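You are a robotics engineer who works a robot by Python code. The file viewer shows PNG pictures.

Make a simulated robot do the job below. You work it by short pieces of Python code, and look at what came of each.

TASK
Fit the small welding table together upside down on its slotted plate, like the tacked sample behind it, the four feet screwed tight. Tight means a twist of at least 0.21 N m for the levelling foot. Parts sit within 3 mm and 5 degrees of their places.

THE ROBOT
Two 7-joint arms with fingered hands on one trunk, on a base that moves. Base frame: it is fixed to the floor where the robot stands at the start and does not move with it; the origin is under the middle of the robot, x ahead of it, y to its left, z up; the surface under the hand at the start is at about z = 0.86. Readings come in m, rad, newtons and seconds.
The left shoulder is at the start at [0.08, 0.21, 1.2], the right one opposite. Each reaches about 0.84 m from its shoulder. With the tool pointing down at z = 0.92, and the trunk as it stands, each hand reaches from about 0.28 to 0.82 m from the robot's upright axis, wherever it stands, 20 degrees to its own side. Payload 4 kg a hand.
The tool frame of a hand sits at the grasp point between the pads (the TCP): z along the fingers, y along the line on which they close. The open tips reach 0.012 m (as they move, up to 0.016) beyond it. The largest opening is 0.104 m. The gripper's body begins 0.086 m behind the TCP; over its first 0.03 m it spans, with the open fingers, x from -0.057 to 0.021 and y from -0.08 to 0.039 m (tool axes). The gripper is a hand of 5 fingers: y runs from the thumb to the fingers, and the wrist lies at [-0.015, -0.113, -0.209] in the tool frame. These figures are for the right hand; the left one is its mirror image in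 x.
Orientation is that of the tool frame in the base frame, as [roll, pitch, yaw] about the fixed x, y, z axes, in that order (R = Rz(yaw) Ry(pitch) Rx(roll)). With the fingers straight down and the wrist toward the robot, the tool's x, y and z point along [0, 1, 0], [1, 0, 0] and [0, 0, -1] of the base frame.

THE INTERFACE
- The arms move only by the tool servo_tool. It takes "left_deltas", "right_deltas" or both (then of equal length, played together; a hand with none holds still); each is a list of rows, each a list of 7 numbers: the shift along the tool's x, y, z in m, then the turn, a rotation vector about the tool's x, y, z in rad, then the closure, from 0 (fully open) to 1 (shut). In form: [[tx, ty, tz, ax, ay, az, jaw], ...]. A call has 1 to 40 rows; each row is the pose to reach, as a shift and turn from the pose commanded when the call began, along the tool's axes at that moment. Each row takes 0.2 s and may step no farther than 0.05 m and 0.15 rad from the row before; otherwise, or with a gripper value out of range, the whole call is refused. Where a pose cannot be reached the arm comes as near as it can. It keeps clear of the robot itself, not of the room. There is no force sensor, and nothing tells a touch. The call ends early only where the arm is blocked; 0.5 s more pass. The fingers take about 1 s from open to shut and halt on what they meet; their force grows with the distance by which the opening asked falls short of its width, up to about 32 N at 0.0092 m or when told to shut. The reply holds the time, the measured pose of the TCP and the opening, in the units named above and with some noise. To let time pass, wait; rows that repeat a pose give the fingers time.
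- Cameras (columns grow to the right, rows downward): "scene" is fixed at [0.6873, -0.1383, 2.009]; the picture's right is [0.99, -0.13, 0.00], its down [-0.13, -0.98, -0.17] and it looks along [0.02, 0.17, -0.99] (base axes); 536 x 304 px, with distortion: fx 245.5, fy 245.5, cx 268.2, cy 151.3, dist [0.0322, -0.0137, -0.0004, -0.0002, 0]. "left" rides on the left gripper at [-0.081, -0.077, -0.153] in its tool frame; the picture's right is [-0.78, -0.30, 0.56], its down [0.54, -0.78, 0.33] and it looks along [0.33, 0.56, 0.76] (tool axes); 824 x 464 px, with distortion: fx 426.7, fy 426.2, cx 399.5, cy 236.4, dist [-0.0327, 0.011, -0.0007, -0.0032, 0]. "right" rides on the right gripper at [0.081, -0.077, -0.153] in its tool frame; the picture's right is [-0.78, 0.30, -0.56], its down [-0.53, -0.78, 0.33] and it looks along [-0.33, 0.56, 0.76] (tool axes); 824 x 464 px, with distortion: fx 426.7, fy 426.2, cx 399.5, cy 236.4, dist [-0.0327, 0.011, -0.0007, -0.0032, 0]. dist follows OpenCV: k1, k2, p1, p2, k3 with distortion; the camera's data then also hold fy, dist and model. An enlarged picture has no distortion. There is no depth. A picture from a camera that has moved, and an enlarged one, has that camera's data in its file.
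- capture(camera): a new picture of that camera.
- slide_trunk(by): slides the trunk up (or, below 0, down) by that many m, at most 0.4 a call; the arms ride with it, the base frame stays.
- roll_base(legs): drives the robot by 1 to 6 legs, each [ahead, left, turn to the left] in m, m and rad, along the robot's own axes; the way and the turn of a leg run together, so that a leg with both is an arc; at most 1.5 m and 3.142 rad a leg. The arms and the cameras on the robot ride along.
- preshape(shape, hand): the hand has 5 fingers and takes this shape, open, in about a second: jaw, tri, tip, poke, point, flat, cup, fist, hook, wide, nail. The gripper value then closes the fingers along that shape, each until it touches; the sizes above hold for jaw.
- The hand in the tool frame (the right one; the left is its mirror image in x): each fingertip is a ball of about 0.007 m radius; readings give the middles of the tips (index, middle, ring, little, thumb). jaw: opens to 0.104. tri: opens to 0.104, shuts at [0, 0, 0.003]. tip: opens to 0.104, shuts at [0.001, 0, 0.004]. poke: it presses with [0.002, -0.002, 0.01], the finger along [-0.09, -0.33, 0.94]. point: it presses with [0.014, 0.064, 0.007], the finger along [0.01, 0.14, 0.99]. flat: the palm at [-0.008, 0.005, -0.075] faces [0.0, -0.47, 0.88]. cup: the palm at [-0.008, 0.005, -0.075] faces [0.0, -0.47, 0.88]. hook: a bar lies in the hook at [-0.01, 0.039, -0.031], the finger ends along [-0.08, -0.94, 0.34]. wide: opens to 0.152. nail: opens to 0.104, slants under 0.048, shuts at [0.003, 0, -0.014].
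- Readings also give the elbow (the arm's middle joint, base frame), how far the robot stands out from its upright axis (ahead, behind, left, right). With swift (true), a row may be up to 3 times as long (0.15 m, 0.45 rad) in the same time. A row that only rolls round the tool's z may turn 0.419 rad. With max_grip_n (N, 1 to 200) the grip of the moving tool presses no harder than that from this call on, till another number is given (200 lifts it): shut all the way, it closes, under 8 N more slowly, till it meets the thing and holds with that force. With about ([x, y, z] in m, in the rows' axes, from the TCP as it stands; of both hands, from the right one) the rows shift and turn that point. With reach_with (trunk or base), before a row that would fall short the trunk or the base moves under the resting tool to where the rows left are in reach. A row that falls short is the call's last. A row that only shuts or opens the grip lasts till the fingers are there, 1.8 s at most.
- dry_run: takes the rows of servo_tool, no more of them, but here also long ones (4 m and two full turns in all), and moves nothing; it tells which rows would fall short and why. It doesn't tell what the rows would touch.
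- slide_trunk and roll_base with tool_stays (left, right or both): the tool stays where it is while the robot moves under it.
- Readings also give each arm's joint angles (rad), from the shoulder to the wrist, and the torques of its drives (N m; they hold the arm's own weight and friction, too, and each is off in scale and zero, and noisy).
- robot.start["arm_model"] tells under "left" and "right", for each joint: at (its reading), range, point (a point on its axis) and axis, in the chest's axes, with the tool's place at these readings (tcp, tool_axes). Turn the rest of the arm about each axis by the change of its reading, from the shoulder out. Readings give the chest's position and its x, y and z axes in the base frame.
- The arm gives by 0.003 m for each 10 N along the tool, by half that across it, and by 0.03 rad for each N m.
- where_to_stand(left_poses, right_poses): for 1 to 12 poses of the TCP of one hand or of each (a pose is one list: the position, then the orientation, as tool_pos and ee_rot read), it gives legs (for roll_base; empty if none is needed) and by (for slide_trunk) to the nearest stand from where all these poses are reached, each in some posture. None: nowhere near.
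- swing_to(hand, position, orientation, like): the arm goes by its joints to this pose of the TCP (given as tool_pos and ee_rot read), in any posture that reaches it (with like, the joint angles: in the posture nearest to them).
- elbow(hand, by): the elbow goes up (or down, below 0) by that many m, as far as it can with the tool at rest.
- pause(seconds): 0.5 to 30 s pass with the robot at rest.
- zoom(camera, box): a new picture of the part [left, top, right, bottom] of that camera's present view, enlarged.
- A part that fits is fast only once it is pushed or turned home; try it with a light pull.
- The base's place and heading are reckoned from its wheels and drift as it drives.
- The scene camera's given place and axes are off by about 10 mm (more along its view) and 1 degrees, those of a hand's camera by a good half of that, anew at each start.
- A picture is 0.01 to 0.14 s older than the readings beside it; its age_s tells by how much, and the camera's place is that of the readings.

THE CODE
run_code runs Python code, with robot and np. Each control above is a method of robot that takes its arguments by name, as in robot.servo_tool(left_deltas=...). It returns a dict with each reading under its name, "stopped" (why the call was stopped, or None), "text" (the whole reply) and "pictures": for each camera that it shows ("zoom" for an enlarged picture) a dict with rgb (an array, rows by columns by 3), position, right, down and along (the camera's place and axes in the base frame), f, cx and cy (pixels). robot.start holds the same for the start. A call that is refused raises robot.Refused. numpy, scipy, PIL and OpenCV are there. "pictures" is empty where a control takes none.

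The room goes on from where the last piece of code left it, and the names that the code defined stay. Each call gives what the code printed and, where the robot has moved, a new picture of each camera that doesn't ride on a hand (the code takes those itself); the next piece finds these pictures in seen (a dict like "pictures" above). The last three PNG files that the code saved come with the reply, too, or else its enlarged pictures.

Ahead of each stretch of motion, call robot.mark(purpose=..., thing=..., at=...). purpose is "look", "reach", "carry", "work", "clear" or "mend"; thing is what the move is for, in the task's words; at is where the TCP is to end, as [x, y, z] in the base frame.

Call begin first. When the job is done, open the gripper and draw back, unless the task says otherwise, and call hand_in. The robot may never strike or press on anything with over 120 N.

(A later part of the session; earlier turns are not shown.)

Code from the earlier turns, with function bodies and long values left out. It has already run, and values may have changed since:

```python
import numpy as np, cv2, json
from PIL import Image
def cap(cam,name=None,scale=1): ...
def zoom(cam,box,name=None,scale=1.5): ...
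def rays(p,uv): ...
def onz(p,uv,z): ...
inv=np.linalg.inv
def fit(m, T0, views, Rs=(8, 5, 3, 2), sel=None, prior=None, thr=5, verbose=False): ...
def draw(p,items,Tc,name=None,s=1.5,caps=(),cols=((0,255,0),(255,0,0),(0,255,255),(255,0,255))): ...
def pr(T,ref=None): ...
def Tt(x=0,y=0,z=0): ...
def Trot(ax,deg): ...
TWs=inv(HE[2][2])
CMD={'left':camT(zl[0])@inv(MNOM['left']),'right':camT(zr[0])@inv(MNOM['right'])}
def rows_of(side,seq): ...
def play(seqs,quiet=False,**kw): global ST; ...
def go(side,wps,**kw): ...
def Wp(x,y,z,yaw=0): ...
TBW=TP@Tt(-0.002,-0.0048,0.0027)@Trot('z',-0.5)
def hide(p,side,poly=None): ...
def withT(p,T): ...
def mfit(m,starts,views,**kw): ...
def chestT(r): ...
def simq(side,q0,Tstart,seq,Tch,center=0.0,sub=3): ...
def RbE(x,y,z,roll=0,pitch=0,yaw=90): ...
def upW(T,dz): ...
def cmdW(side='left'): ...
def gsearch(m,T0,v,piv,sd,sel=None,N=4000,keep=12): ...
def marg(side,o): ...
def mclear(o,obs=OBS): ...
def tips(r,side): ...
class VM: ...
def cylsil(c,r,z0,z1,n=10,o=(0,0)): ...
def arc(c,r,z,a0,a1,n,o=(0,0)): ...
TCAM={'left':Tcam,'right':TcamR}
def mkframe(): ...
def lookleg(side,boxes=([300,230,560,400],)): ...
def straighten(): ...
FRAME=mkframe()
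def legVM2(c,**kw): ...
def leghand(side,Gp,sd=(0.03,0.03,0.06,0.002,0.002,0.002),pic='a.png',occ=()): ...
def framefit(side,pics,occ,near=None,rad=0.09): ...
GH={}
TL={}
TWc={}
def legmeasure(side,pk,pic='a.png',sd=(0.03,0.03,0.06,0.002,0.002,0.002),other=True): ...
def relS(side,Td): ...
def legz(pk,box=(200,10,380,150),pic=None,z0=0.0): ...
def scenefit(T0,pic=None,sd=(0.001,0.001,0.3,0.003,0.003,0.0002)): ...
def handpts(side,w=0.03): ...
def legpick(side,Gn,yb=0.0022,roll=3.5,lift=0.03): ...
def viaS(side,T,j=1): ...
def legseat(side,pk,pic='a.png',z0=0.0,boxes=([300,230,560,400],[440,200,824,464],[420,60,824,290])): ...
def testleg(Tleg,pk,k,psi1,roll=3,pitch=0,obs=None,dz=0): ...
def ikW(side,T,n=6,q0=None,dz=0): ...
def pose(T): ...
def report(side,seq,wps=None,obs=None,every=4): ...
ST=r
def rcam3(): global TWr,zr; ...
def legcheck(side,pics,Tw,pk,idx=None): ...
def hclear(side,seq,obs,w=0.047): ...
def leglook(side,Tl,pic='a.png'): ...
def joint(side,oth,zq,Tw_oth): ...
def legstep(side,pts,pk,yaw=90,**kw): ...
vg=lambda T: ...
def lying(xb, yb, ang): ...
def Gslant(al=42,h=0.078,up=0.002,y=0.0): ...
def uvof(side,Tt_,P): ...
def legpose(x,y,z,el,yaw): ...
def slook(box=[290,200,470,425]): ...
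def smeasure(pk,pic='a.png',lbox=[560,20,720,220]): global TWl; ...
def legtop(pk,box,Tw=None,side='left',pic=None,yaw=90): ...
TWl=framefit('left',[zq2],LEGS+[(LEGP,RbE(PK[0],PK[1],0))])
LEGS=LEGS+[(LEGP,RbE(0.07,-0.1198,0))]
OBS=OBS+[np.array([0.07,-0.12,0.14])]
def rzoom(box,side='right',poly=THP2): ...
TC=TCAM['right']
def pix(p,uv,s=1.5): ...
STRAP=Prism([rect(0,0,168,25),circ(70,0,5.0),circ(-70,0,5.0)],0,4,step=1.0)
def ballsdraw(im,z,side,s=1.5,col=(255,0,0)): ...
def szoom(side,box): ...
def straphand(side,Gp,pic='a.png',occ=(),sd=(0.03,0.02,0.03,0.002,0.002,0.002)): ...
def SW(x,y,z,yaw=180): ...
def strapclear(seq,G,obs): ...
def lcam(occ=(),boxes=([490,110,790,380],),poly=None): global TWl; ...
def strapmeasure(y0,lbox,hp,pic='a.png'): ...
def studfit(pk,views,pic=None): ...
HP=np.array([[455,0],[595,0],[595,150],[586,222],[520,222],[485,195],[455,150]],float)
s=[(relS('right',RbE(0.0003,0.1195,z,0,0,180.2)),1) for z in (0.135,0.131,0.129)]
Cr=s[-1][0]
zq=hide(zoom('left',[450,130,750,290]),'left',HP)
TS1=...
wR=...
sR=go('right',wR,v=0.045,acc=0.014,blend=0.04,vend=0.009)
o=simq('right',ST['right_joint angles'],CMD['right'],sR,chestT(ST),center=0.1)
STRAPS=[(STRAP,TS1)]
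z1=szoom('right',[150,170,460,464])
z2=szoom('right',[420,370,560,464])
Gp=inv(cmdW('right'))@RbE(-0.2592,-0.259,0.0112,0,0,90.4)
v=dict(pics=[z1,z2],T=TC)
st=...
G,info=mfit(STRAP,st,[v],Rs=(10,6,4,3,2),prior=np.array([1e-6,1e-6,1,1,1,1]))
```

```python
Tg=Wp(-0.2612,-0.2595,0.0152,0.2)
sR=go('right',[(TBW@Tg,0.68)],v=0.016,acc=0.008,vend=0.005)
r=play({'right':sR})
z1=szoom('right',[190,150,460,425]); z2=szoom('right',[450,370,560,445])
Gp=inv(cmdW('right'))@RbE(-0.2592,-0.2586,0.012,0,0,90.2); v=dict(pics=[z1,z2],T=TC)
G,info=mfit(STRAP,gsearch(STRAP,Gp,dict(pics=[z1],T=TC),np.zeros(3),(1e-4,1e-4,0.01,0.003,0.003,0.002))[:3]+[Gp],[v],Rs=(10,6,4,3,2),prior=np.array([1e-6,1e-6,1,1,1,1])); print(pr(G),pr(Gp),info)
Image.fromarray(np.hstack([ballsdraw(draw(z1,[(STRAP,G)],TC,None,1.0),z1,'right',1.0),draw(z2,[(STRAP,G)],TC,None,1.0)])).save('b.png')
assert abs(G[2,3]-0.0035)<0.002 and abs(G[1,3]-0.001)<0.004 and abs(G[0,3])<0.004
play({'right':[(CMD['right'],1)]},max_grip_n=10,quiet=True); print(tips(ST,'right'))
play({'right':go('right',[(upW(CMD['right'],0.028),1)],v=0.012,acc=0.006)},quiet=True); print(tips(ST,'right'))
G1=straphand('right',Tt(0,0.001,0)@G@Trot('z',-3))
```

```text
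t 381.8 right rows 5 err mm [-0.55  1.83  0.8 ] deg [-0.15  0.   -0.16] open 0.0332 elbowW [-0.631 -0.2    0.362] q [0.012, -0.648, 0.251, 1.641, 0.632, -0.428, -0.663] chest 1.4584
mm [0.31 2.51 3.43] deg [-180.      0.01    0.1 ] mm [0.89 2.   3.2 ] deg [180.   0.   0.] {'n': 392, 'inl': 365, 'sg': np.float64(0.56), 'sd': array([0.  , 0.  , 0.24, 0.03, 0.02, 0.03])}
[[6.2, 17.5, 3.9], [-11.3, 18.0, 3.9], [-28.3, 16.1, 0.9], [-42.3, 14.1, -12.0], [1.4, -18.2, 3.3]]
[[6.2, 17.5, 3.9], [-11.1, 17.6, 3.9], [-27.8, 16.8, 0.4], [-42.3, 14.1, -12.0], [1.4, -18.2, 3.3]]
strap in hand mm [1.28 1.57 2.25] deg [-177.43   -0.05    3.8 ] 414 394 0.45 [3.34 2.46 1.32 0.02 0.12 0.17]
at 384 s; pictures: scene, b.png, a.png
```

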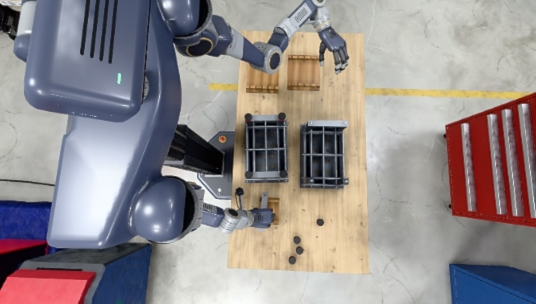

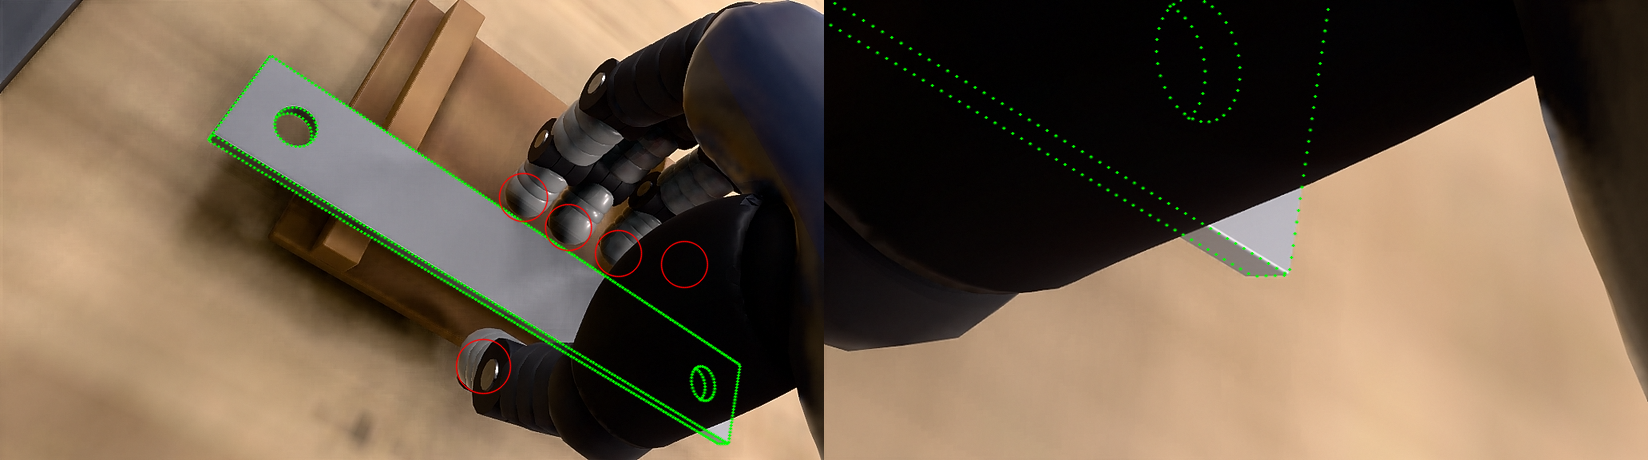

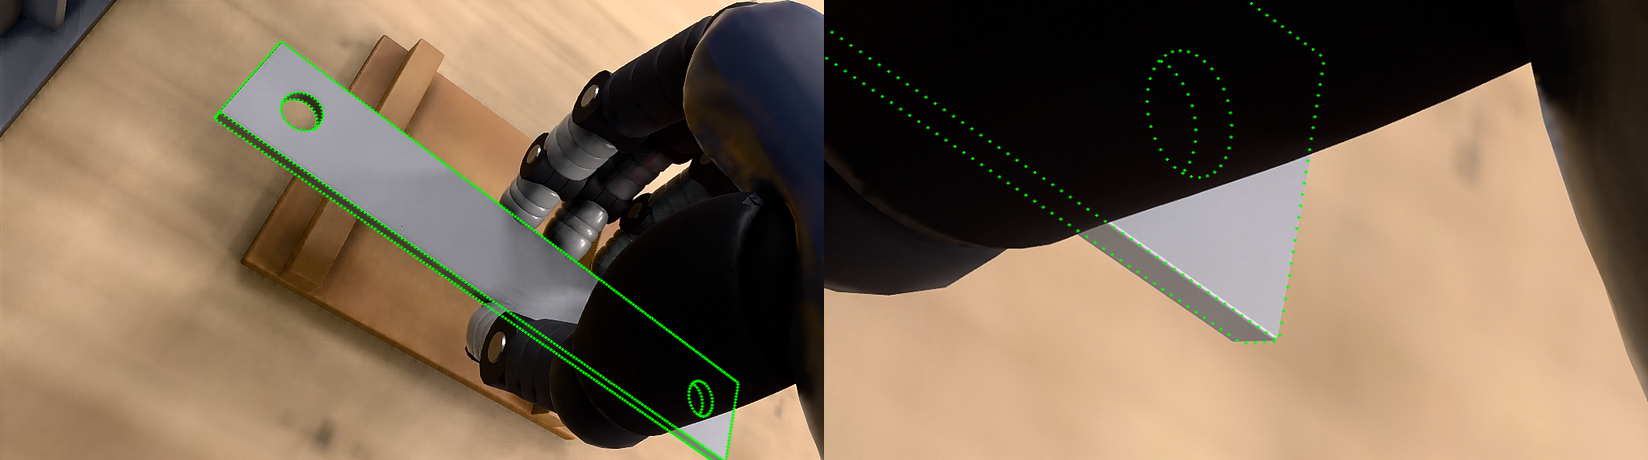

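```python
GH['right']=Tt(0,0,0.0015)@G1; Tch=chestT(ST)
Fo=Tt(0.0016,0.002,-0.001)@Trot('z',0.6)
wR=[viaS('right',SW(-0.19,-0.265,0.105,100)),viaS('right',SW(-0.06,-0.24,0.17,150)),viaS('right',SW(0.0,-0.16,0.175,178)),viaS('right',Fo@SW(0,-0.12,0.1555,180))]
sR=go('right',wR,v=0.032,acc=0.01,blend=0.045,vend=0.007)
print(len(sR),robot.dry_run(right_deltas=rows_of('right',sR))['text'][:30]); sc=strapclear(sR,G1,OBS); print(sc)
o=simq('right',ST['right_joint angles'],CMD['right'],sR,chestT(ST),center=0.1); print(marg('right',o),np.round(o[-1][0],2),np.round(o[-1][1][3],2),mclear(o,OBS))
assert sc.min()>0.006
robot.mark(purpose='carry',thing='strap',at=[float(x) for x in viaS('right',Fo@SW(0,-0.12,0.13))[0][:3,3]])
r=play({'right':sR}); print(tips(ST,'right'))
pR=cap('right','b.png',1.5); pL=cap('left','c.png',1.5)
G2=straphand('right',G1)
```

```text
19 every row is in reach
right fi
[0.071 0.073 0.068 0.064 0.061 0.06  0.06  0.062 0.066 0.073 0.072 0.063 0.051 0.039 0.031 0.023 0.016 0.011 0.009]
(np.float64(0.2), 13, 5, np.float64(0.33)) [ 0.07  0.65  0.02  0.93  0.67 -1.67 -1.69] [-0.27 -0.22  0.34] 0.164
t 388.8 right rows 19 err mm [-2.94  0.41  1.71] deg [-0.05 -0.23  0.12] open 0.0191 elbowW [-0.263 -0.157  0.35 ] q [-0.208, 0.688, 0.6, 0.955, 0.295, -1.761, -1.85] chest 1.4597
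[[6.0, 16.9, 4.1], [-11.1, 17.6, 3.9], [-27.8, 16.8, 0.4], [-42.3, 14.1, -12.0], [-0.1, -17.4, 3.3]]
strap in hand mm [1.07 0.74 2.19] deg [-177.85    0.29    2.78] 424 388 0.28 [1.7  1.07 0.52 0.02 0.05 0.07]
at 389 s; pictures: scene, b.png, c.png, a.png
```

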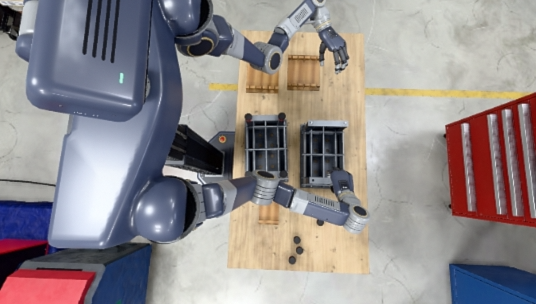

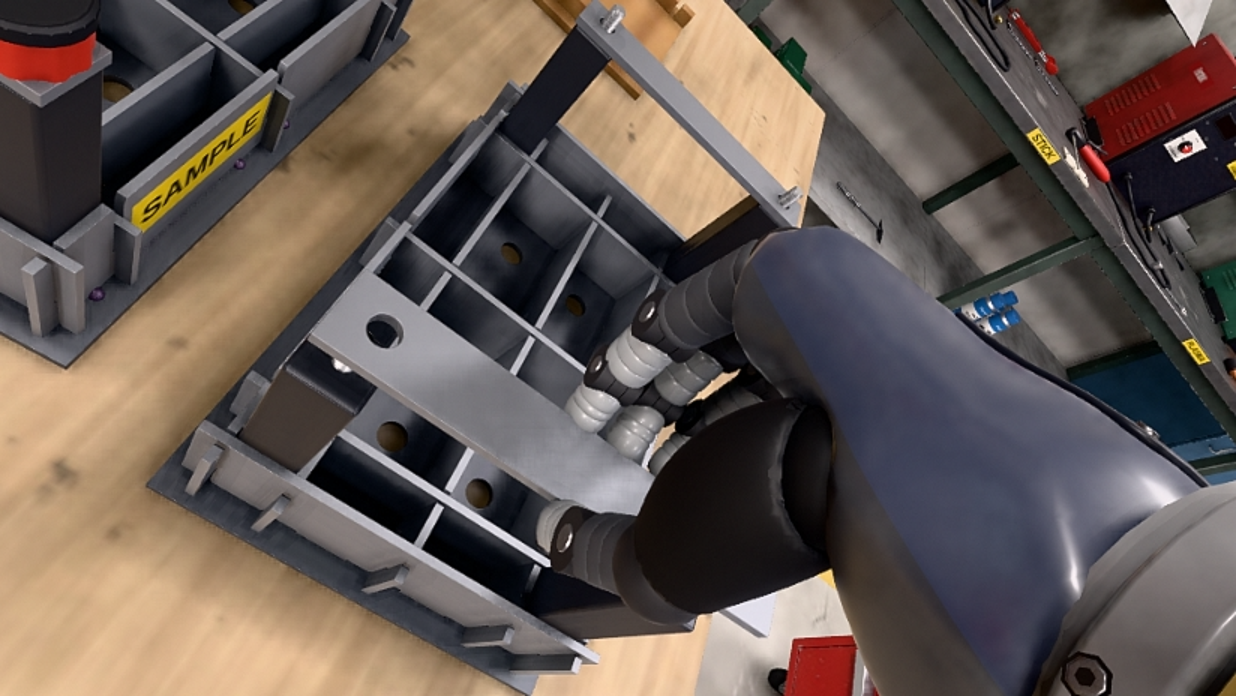

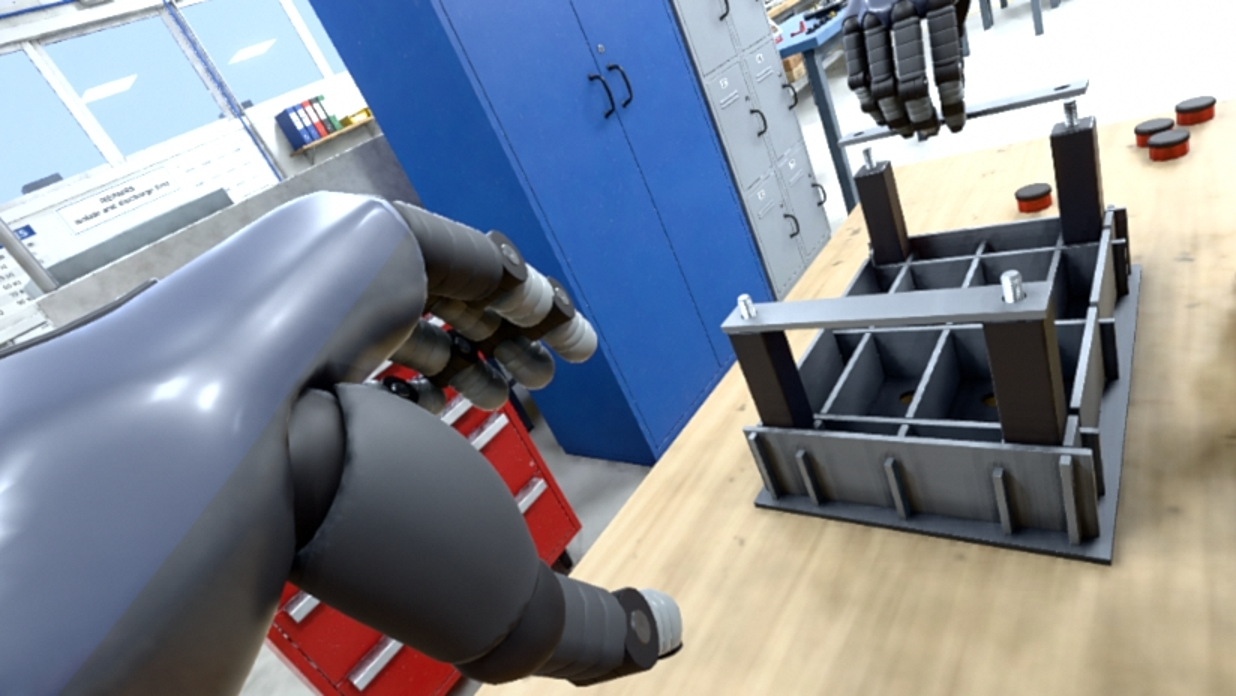

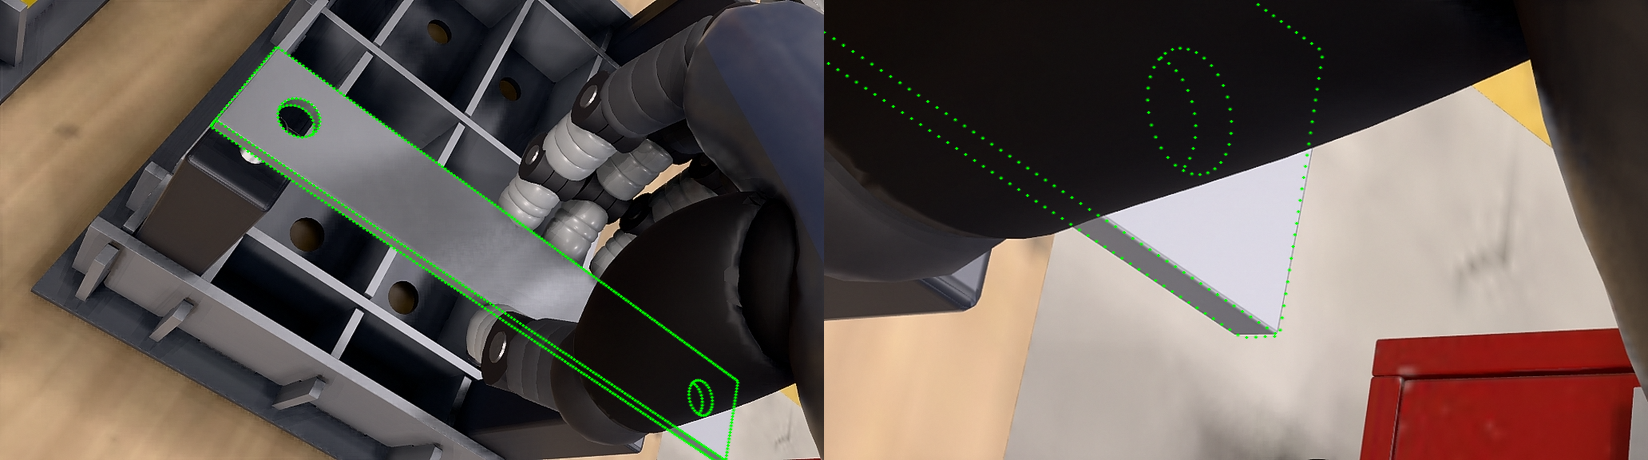

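```python
GH['right']=G2
def lcam(occ=(),boxes=([490,110,790,380],),poly=None):
    global TWl
    zs=[zoom('left',b) for b in boxes]
    if poly is not None: zs=[hide(z,'left',poly) for z in zs]
    TWl=framefit('left',zs,LEGS+STRAPS+list(occ)); return zs
HP=np.array([[560,0],[650,0],[650,92],[600,95],[565,70]],float)
T,z1,z2,z3,zq=strapmeasure(-0.12,[545,30,745,150],HP)
oc=[(FRAME,np.eye(4)),(STRAP,T)]+STRAPS
zq2=hide(zoom('left',[555,60,765,190]),'left',HP)
TA=studfit([0.07,-0.12],[dict(pics=[zq,zq2],T=TWl,occ=oc),dict(pics=[z1],T=TWc['right'],occ=oc)])
TB=studfit([-0.07,-0.12],[dict(pics=[zq,zq2],T=TWl,occ=oc),dict(pics=[z1],T=TWc['right'],occ=oc)])
a=draw(zq,[(legVM2((inv(Tx)@TWl)[:3,3]),Tx) for Tx in (TA,TB)],TWl,None,1.0); b=draw(z1,[(legVM2((inv(Tx)@TWc['right'])[:3,3]),Tx) for Tx in (TA,TB)],TWc['right'],None,1.0)
Image.fromarray(np.hstack([a,b])).save('b.png')
```

```text
frame mm [ 1.49  0.61 -0.3 ] deg [0.09 0.02 0.87] 1354 1212 0.36 [0.33 0.35 0.14 0.02 0.02 0.05]
frame mm [-0.    3.39 -0.25] deg [ 0.33 -0.11  0.58] 3406 3025 0.37 [0.13 0.18 0.07 0.01 0.04 0.03]
own mm [   3.61 -120.87  156.24] deg [  -0.35   -0.07 -179.35]
joint mm [   3.51 -119.72  154.58] deg [  -2.3     1.14 -179.95] 863 709 0.46 [0.91 0.18 0.16 0.02 0.01 0.01]
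in hand mm [1.11 1.83 3.9 ] deg [-179.8    -0.94    3.32]
holes [[-66.5, -119.8, 153.2], [73.5, -119.7, 156.0]]
leg mm [  70.08 -119.83   -0.68] deg [ 0.13 -0.49 91.92] 464 428 0.25 stud top [  70.46 -121.07  146.31]
leg mm [ -70.02 -119.92   -0.15] deg [ 0.08 -0.1  90.75] 675 562 0.33 stud top [ -69.82 -120.17  146.85]
at 389 s; pictures: a.png, b.png
```

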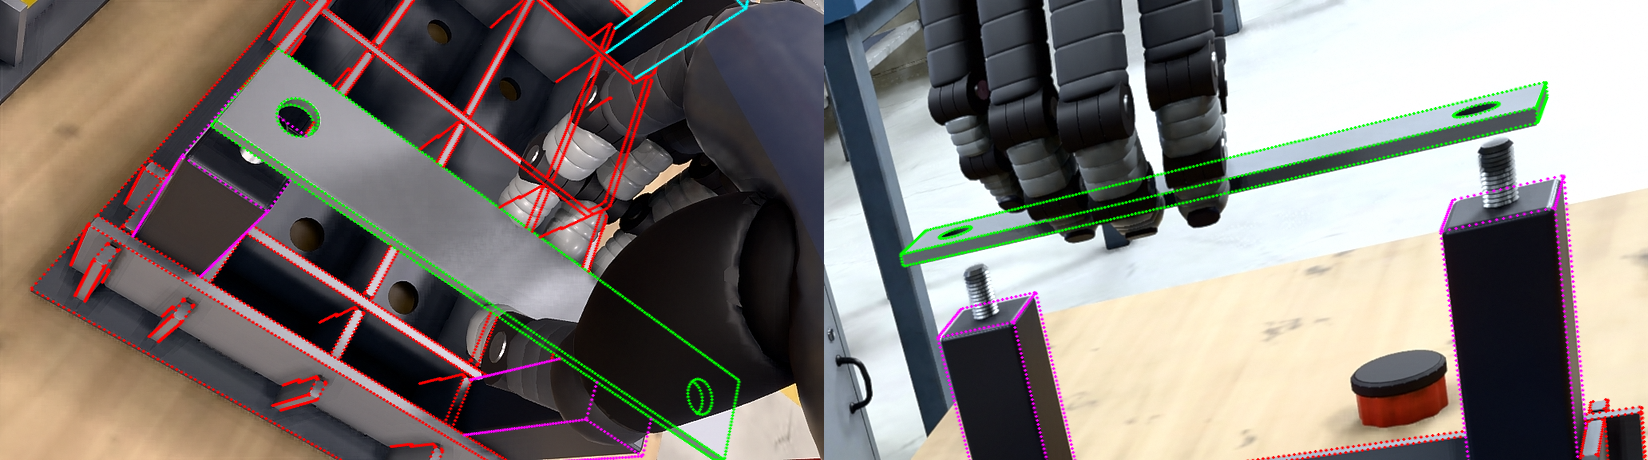

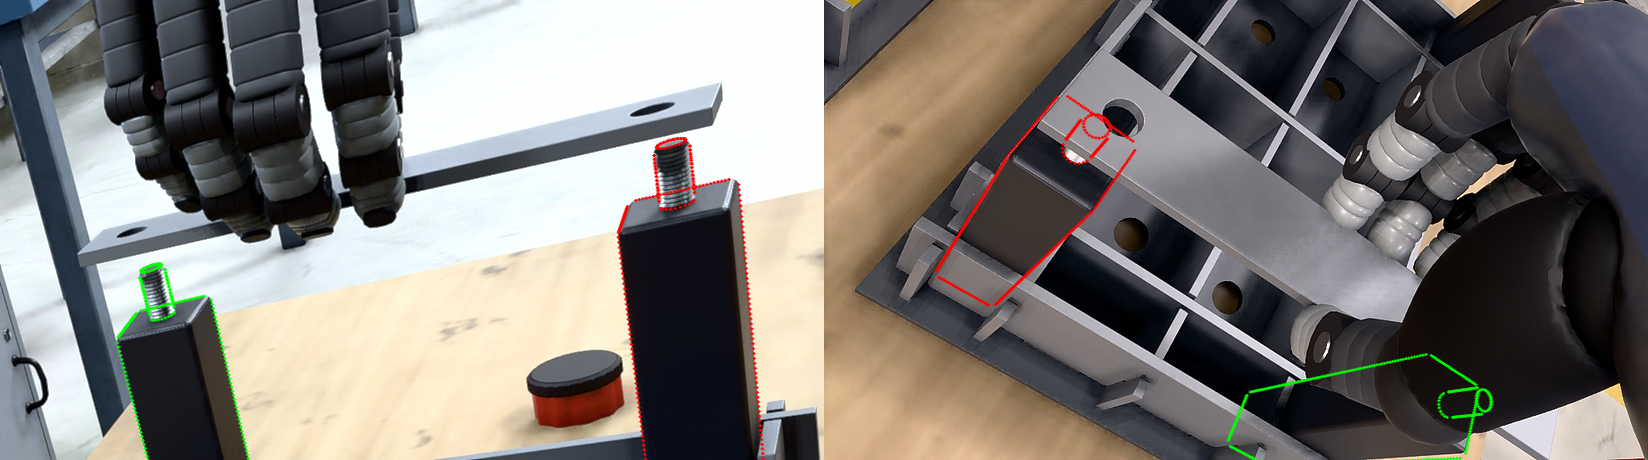

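```python
TL['right']=TL['right']@Trot('x',1.0); GH['right']=TCAM['right']@inv(TWc['right'])@TL['right']
Td=RbE(0.00025,-0.12035,0.1498,0,0,179.9)
sR=go('right',[(relS('right',Td),1)],v=0.004,w=0.03,acc=0.003)
r=play({'right':sR})
HP=np.array([[560,0],[655,0],[655,97],[600,100],[565,75]],float)
T,z1,z2,z3,zq=strapmeasure(-0.12,[545,30,745,150],HP)
zoom('right',[210,180,300,260],'c.png',1);
```

```text
t 390.5 right rows 3 err mm [-2.32 -1.02 -1.33] deg [-0.2  -0.58  0.12] open 0.0191 elbowW [-0.263 -0.158  0.352] q [-0.209, 0.682, 0.592, 0.951, 0.283, -1.759, -1.84] chest 1.4597
frame mm [-0.84  1.61 -0.01] deg [0.09 0.06 0.91] 1308 1188 0.35 [0.32 0.33 0.13 0.02 0.02 0.06]
frame mm [-0.    3.27 -0.41] deg [ 0.34 -0.09  0.58] 3441 3065 0.36 [0.12 0.17 0.07 0.01 0.04 0.03]
own mm [   0.34 -120.95  150.02] deg [  -0.24    0.26 -179.95]
joint mm [   0.61 -120.94  150.  ] deg [  -1.25    0.28 -179.95] 843 701 0.55 [1.1  0.2  0.19 0.02 0.01 0.01]
in hand mm [0.84 1.82 3.93] deg [-179.81   -0.97    3.32]
holes [[-69.4, -121.0, 149.7], [70.6, -120.9, 150.3]]
at 391 s; pictures: scene, a.png, c.png
```

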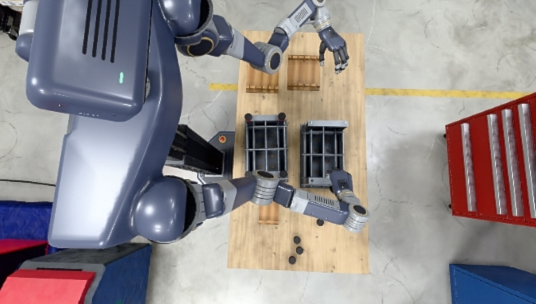

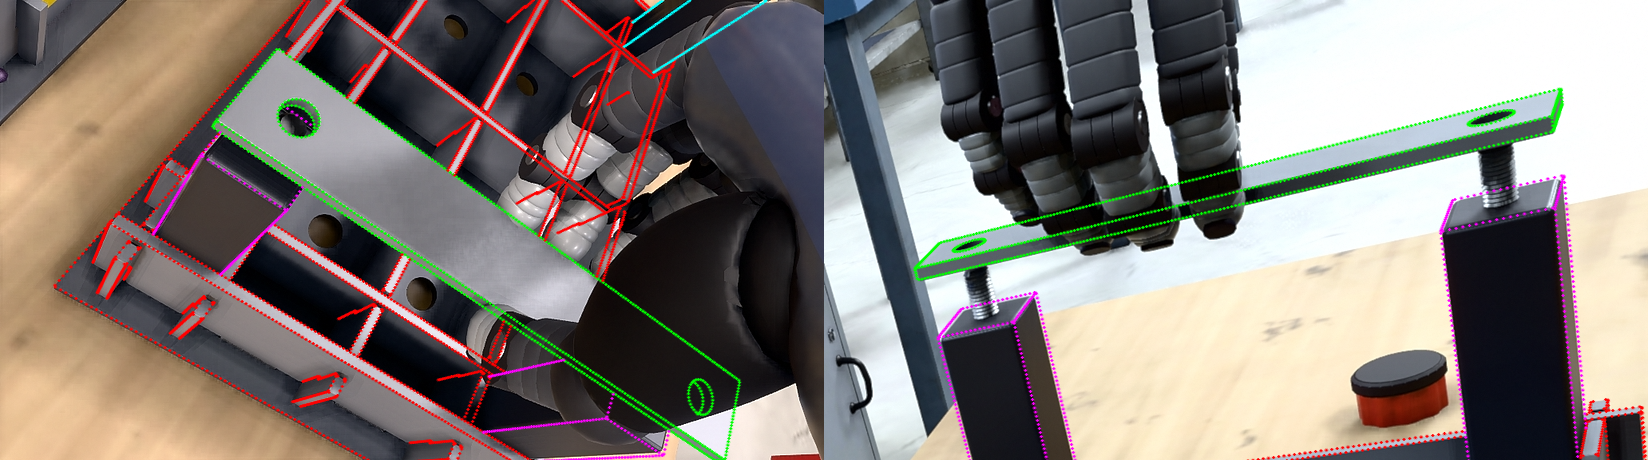

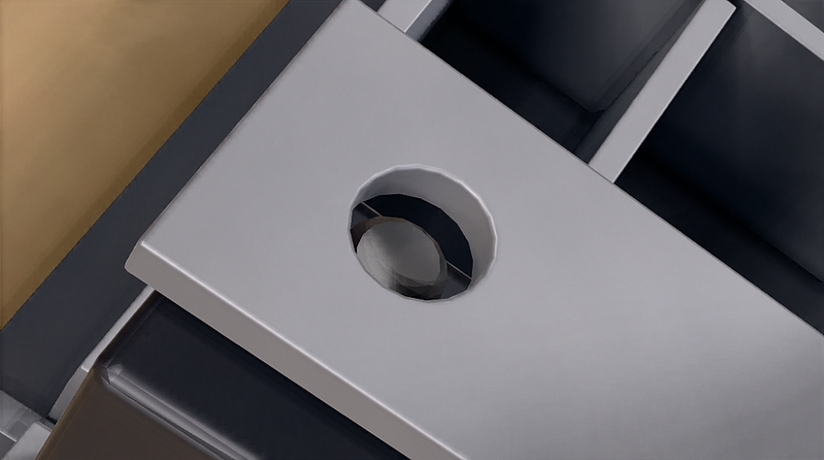

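```python
TL['right']=TL['right']@Trot('x',0.8); GH['right']=TCAM['right']@inv(TWc['right'])@TL['right']
s=[(relS('right',RbE(0.0002,-0.1203,z,0,0,179.95)),1) for z in (0.1478,0.1448,0.141,0.1385)]
r=play({'right':s})
HP=np.array([[560,0],[660,0],[660,105],[600,110],[565,85]],float)
T,z1,z2,z3,zq=strapmeasure(-0.12,[545,30,745,150],HP)
```

```text
t 391.8 right rows 4 err mm [-0.11  0.64 -1.24] deg [-0.05 -0.08 -0.09] open 0.0191 elbowW [-0.264 -0.158  0.349] q [-0.204, 0.681, 0.586, 0.918, 0.274, -1.733, -1.845] chest 1.4597
frame mm [ 1.46  0.81 -1.33] deg [-0.04  0.1   0.74] 1237 1107 0.39 [0.39 0.37 0.16 0.03 0.02 0.07]
frame mm [ 0.05  3.32 -0.38] deg [ 0.33 -0.09  0.58] 3455 3082 0.38 [0.13 0.18 0.07 0.01 0.04 0.03]
own mm [  -1.57 -121.09  139.62] deg [   0.05   -0.31 -179.92]
joint mm [  -1.43 -121.05  139.48] deg [  -0.57   -0.2  -179.75] 819 657 0.55 [1.16 0.24 0.2  0.03 0.01 0.01]
in hand mm [0.7  1.84 4.06] deg [-179.62   -1.07    3.15]
holes [[-71.4, -121.4, 139.7], [68.6, -120.7, 139.2]]
at 392 s; pictures: scene, a.png
```

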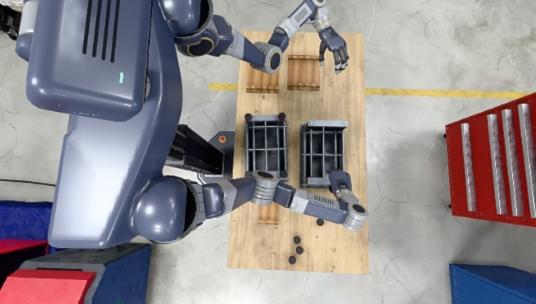

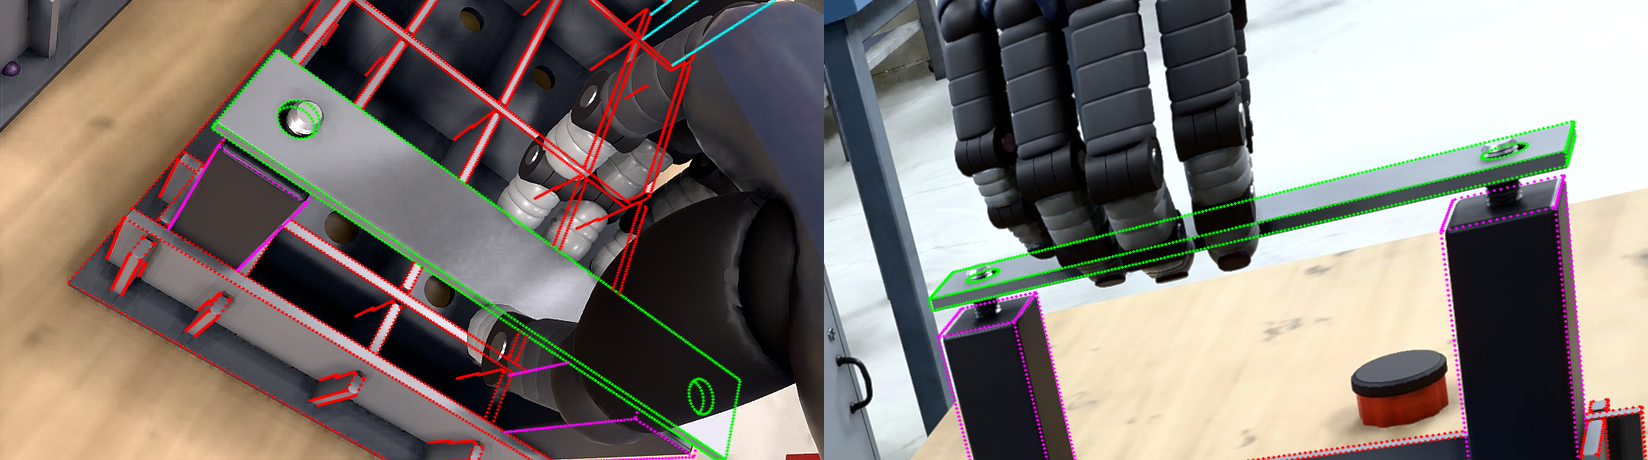

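```python
s=[(relS('right',RbE(x,y,z,0,0,180.0)),1) for x,y,z in ((-0.0003,-0.1203,0.1355),(0.0001,-0.1201,0.1315),(0.0001,-0.1201,0.1293))]
Cr=s[-1][0]
r=play({'right':s},quiet=True)
robot.mark(purpose='clear',thing='strap',at=[float(x) for x in upW(Cr,0.05)[:3,3]])
r=play({'right':[(Cr,0.62)]},quiet=True)
HP=np.array([[560,0],[665,0],[665,115],[600,120],[565,95]],float)
lcam(poly=HP)
zq=hide(zoom('left',[545,40,745,160]),'left',HP)
TS2,info=fit(STRAP,SW(0.0,-0.1203,0.130),[dict(pics=[zq],T=TWl)],Rs=(6,4,3,2),prior=np.array([1e-5,1e-2,1e-2,1e-2,1e-5,1e-2])); print(pr(TS2),info)
draw(zq,[(STRAP,TS2)],TWl,'a.png',1.5)
zf=zoom('left',[660,105,720,155],'b.png'); zf2=zoom('left',[745,55,824,120],'c.png')
```

```text
frame mm [ 0.16  3.26 -0.52] deg [ 0.33 -0.08  0.58] 3467 3082 0.38 [0.13 0.18 0.08 0.01 0.04 0.03]
mm [   0.01 -120.3   130.61] deg [  0.    -0.1  179.38] {'n': 380, 'inl': 304, 'sg': np.float64(0.46), 'sd': array([0.02, 0.45, 1.51, 0.03, 0.02, 0.02])}
at 394 s; pictures: scene, a.png, b.png, c.png
```

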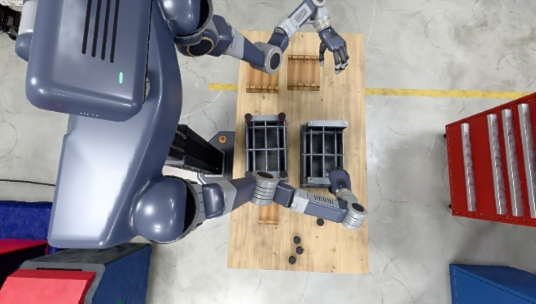

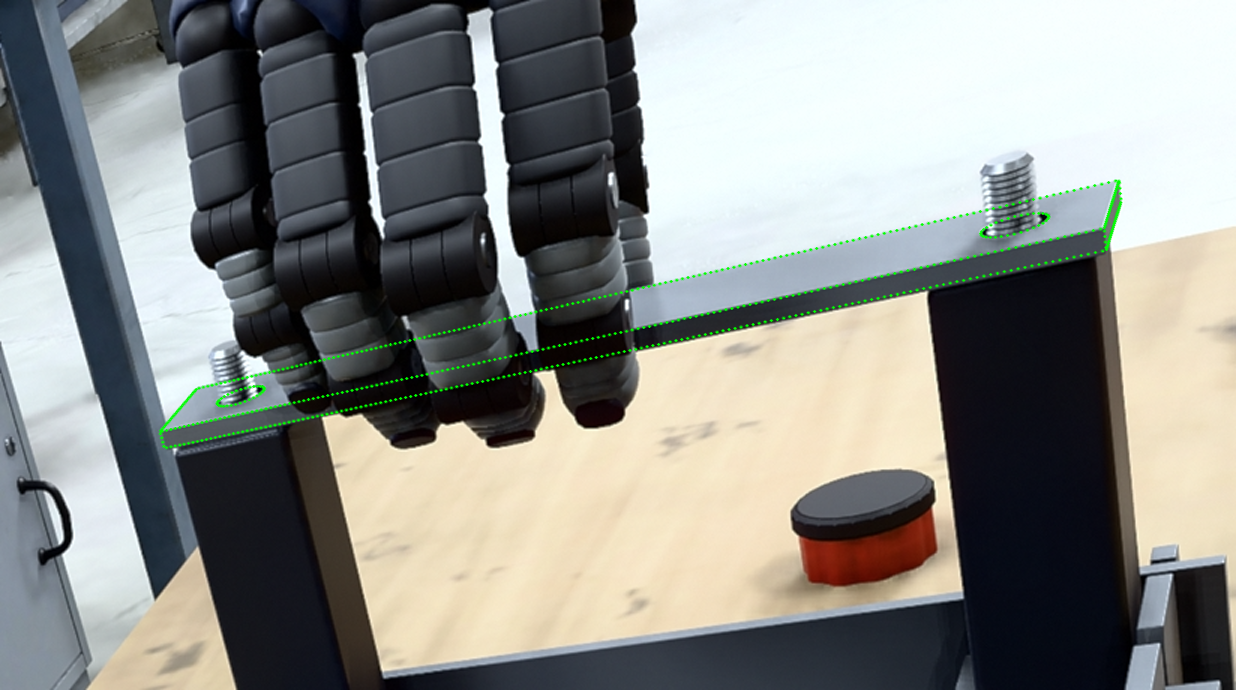

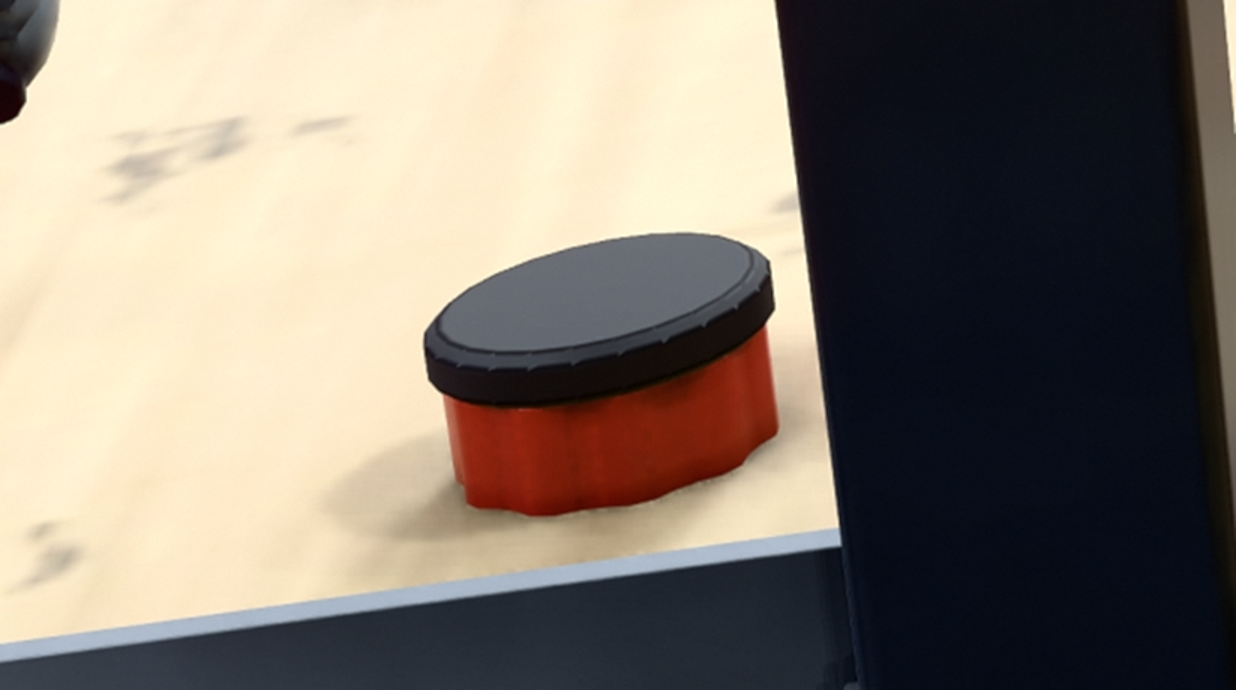

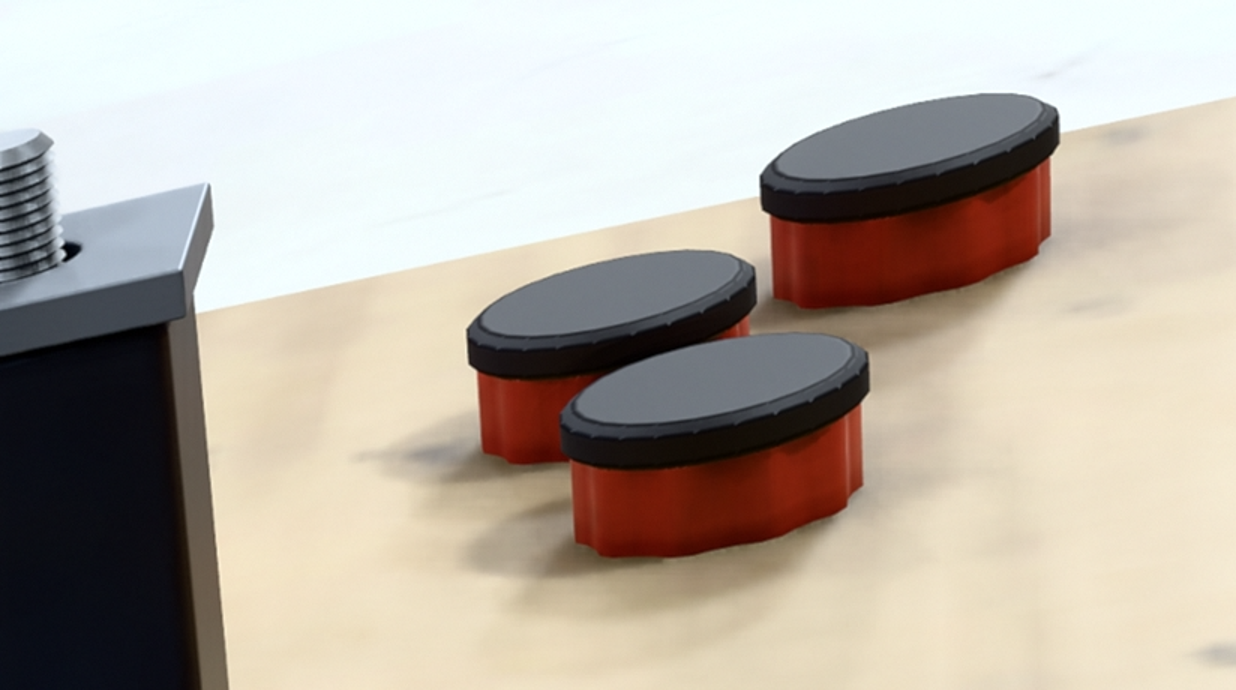

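```python
STRAPS=[(STRAP,TS1),(STRAP,SW(0,-0.1203,0.130))]
zsF=zoom('scene',[280,210,335,270],'a.png',1.5)
zS=zoom('right',[0,0,90,90],'b.png',1.5)
```

```text
at 394 s; pictures: a.png, b.png
```

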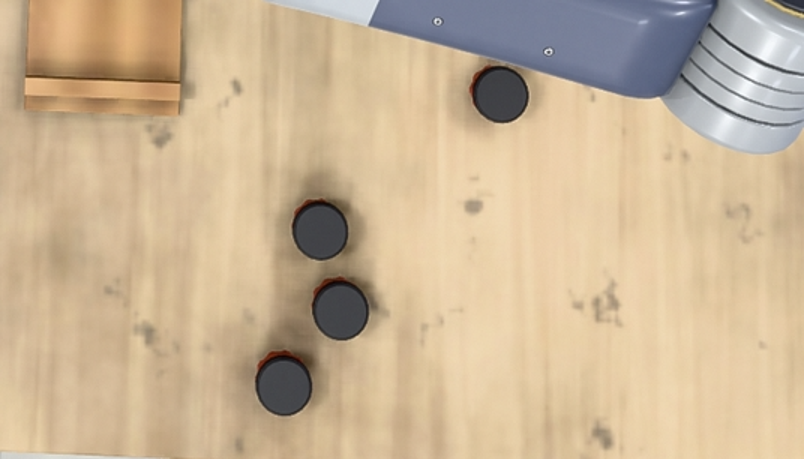

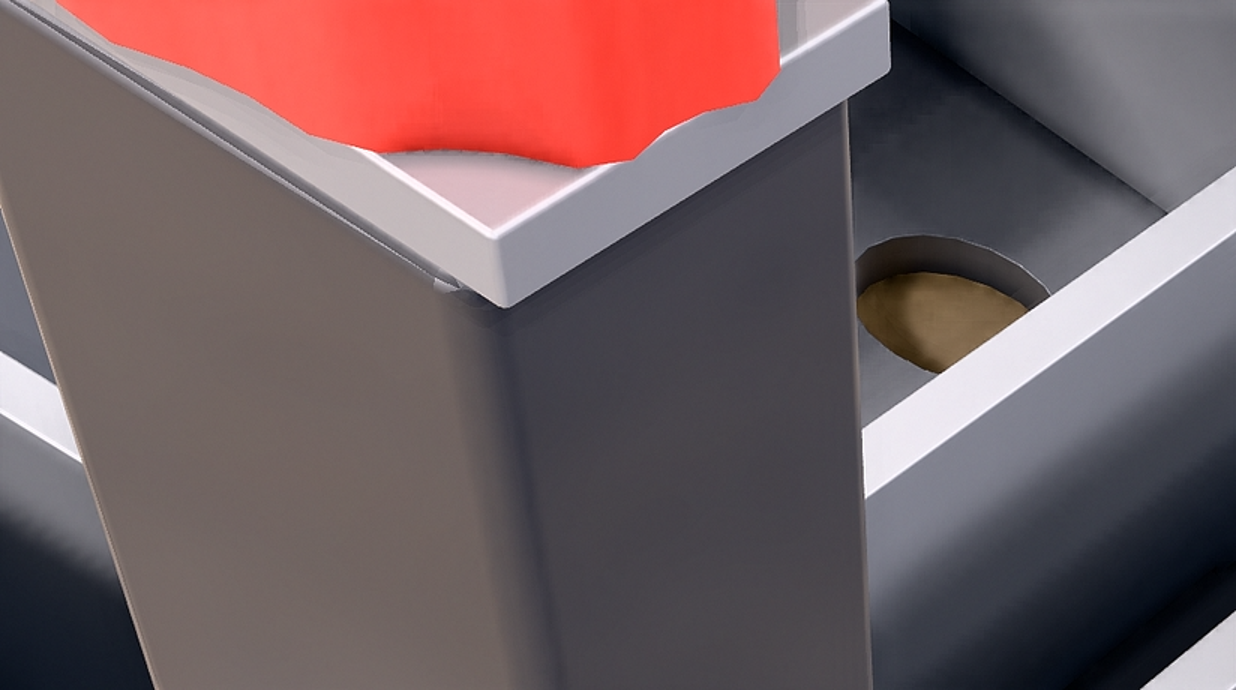

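```python
p=withT(zsF,TWs); FP=onz(p,pix(p,[[500.5,94.5],[320,231],[340.5,311],[283,386]]),0.013); print(np.round(FP*1e3,1))
print('dia',np.round(onz(p,pix(p,[[293,231],[347.5,231]]),0.013)*1e3,1))
# heights from the left camera: ray at the foot's axis distance
def hts(z,c,uvs):
    q=withT(z,TWl); d=rays(q,pix(q,uvs)); o=TWl[:3,3]; out=[]
    for dd,(u,v,r) in zip(d,[(a,b,r_) for (a,b),r_ in zip(uvs,RR)]):
        h=dd[:2]/np.linalg.norm(dd[:2]); s=(c[:2]-o[:2])@h; lat=np.cross(h,c[:2]-o[:2]); s2=s-r
        out.append((round(lat*1e3,1),round((o[2]+dd[2]/np.linalg.norm(dd[:2])*s2)*1e3,1)))
    return out
RR=[-0.015,0.0145,0.016,0.016,0.015,0,0,0,0]
print(hts(zf,FP[0],[[590,243],[603,343],[606,360],[608,398],[620,507],[425,355],[775,290],[447,420],[778,400]]))
Tch=chestT(ST)
def yawrange(side,x,y,z=0.147,dz=0):
    res=[]
    for yw in range(-165,181,15):
        s=ikW(side,Wp(x,y,z,yw),n=5,dz=dz); res.append((yw,round(s[0][0],2) if s else None))
    return res
for side,(x,y) in [('right',(-0.07,-0.12)),('right',(0.07,-0.12)),('right',(-0.07,0.12)),('right',(0.07,0.12))]:
    print(side,x,y,[(a,float(b)) for a,b in yawrange(side,x,y) if b is not None])
```

```text
[[  -6.1 -299.    13. ]
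 [-108.4 -378.1   13. ]
 [ -96.1 -421.1   13. ]
 [-127.7 -462.6   13. ]]
dia [[-123.8 -378.7   13. ]
 [ -92.8 -377.5   13. ]]
[(np.float64(4.4), np.float64(13.7)), (np.float64(4.4), np.float64(13.7)), (np.float64(4.4), np.float64(12.3)), (np.float64(4.1), np.float64(7.9)), (np.float64(3.9), np.float64(-5.5)), (np.float64(-11.8), np.float64(10.9)), (np.float64(20.1), np.float64(9.7)), (np.float64(-10.7), np.float64(2.6)), (np.float64(19.2), np.float64(-3.1))]
right -0.07 -0.12 [(-165, 0.29), (-150, 0.28), (-135, 0.41), (-120, 0.31), (-105, 0.59), (-90, 0.65), (-75, 0.5), (-60, 0.49), (-45, 0.5), (-30, 0.64), (-15, 0.81), (0, 0.8), (15, 0.81), (30, 0.84), (45, 0.73), (60, 0.75), (75, 0.67), (90, 0.8), (105, 0.74), (120, 0.71), (135, 0.39), (150, 0.47), (165, 0.38), (180, 0.27)]
right 0.07 -0.12 [(-90, 0.4), (-75, 0.66), (-60, 0.83), (-45, 0.75), (-30, 0.89), (-15, 0.99), (0, 1.02), (15, 0.99), (30, 1.04), (45, 1.03), (60, 0.9), (75, 0.72), (90, 0.48), (105, 0.09)]
right -0.07 0.12 [(-75, 0.28), (-60, 0.45), (-45, 0.46), (-30, 0.49), (-15, 0.58), (0, 0.78), (15, 0.86), (30, 0.95), (45, 1.01), (60, 1.08), (75, 1.11), (90, 0.95), (105, 0.89), (120, 0.69), (135, 0.46), (150, 0.1)]
right 0.07 0.12 [(-30, 0.19), (-15, 0.49), (0, 0.65), (15, 0.73), (30, 0.74), (45, 0.69), (60, 0.56), (75, 0.33)]
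at 394 s; pictures: none, as the robot has not moved
```

```python
FT=dict(H=0.019,hk=0.0135,rp=0.016,rk=0.0148,rt=0.0146,ch=0.0013)
def footVM(c,bottom=True,**kw):
    q=dict(FT,**kw); P=[];D=[]; el=np.arctan2(c[2]-q['H'],np.linalg.norm(c[:2]))
    def add(a): P.extend(a[0]); D.extend(a[1])
    add(cylsil(c,q['rp'],q['hk']+0.0007,q['H']-q['ch']-0.0005,4))
    add(arc(c,q['rp'],q['hk'],-80,80,40))
    if el>np.radians(45): add(arc(c,q['rp'],q['H']-q['ch'],97,263,40))
    else: add(arc(c,q['rt'],q['H'],125,235,28))
    add(arc(c,q['rt'],q['H'],-80,80,30))
    if bottom: add(arc(c,q['rk']-0.0004,0,-70,70,14))
    return VM(P,D,c)
yA=70
Tpre=Wp(FP[0,0],FP[0,1],0.052,yA)
wR=[(upW(CMD['right'],0.04),0.58),(TBW@Wp(0.0,-0.2,0.175,82),0.58),(TBW@Wp(FP[0,0],FP[0,1]+0.01,0.10,yA+3),0.58),(TBW@Tpre,0.58)]
sR=go('right',wR,v=0.04,acc=0.014,blend=0.04,vend=0.009)
print(len(sR),robot.dry_run(right_deltas=rows_of('right',sR))['text'][:30]); print([np.round((inv(TBW)@T)[:3,3],3).tolist() for T,j in sR])
```

```text
11 every row is in reach
right fi
[[0.002, -0.119, 0.14], [0.002, -0.12, 0.16], [0.001, -0.142, 0.173], [0.0, -0.18, 0.172], [-0.001, -0.213, 0.161], [-0.003, -0.243, 0.139], [-0.005, -0.272, 0.115], [-0.006, -0.289, 0.091], [-0.006, -0.295, 0.07], [-0.006, -0.298, 0.057], [-0.006, -0.299, 0.052]]
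at 394 s; pictures: scene
```

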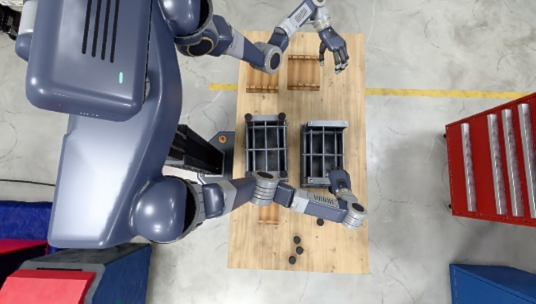

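```python
robot.mark(purpose='reach',thing='levelling foot',at=[float(x) for x in (TBW@Wp(FP[0,0],FP[0,1],0.009,yA))[:3,3]])
r=play({'right':sR}); print(tips(ST,'right'))
zf=zoom('right',[300,280,410,380],'a.png',1.5)
```

```text
t 396.9 right rows 11 err mm [-2.11 -0.16  1.  ] deg [-0.21 -0.23 -0.03] open 0.0422 elbowW [-0.262 -0.232  0.35 ] q [0.244, 0.675, 0.672, 0.627, 0.201, -1.452, -2.011] chest 1.4591
[[6.2, 29.0, 3.5], [-11.1, 28.5, 4.4], [-28.0, 28.8, -0.1], [-43.2, 30.8, -12.4], [0.2, -30.6, 3.3]]
at 397 s; pictures: scene, a.png
```

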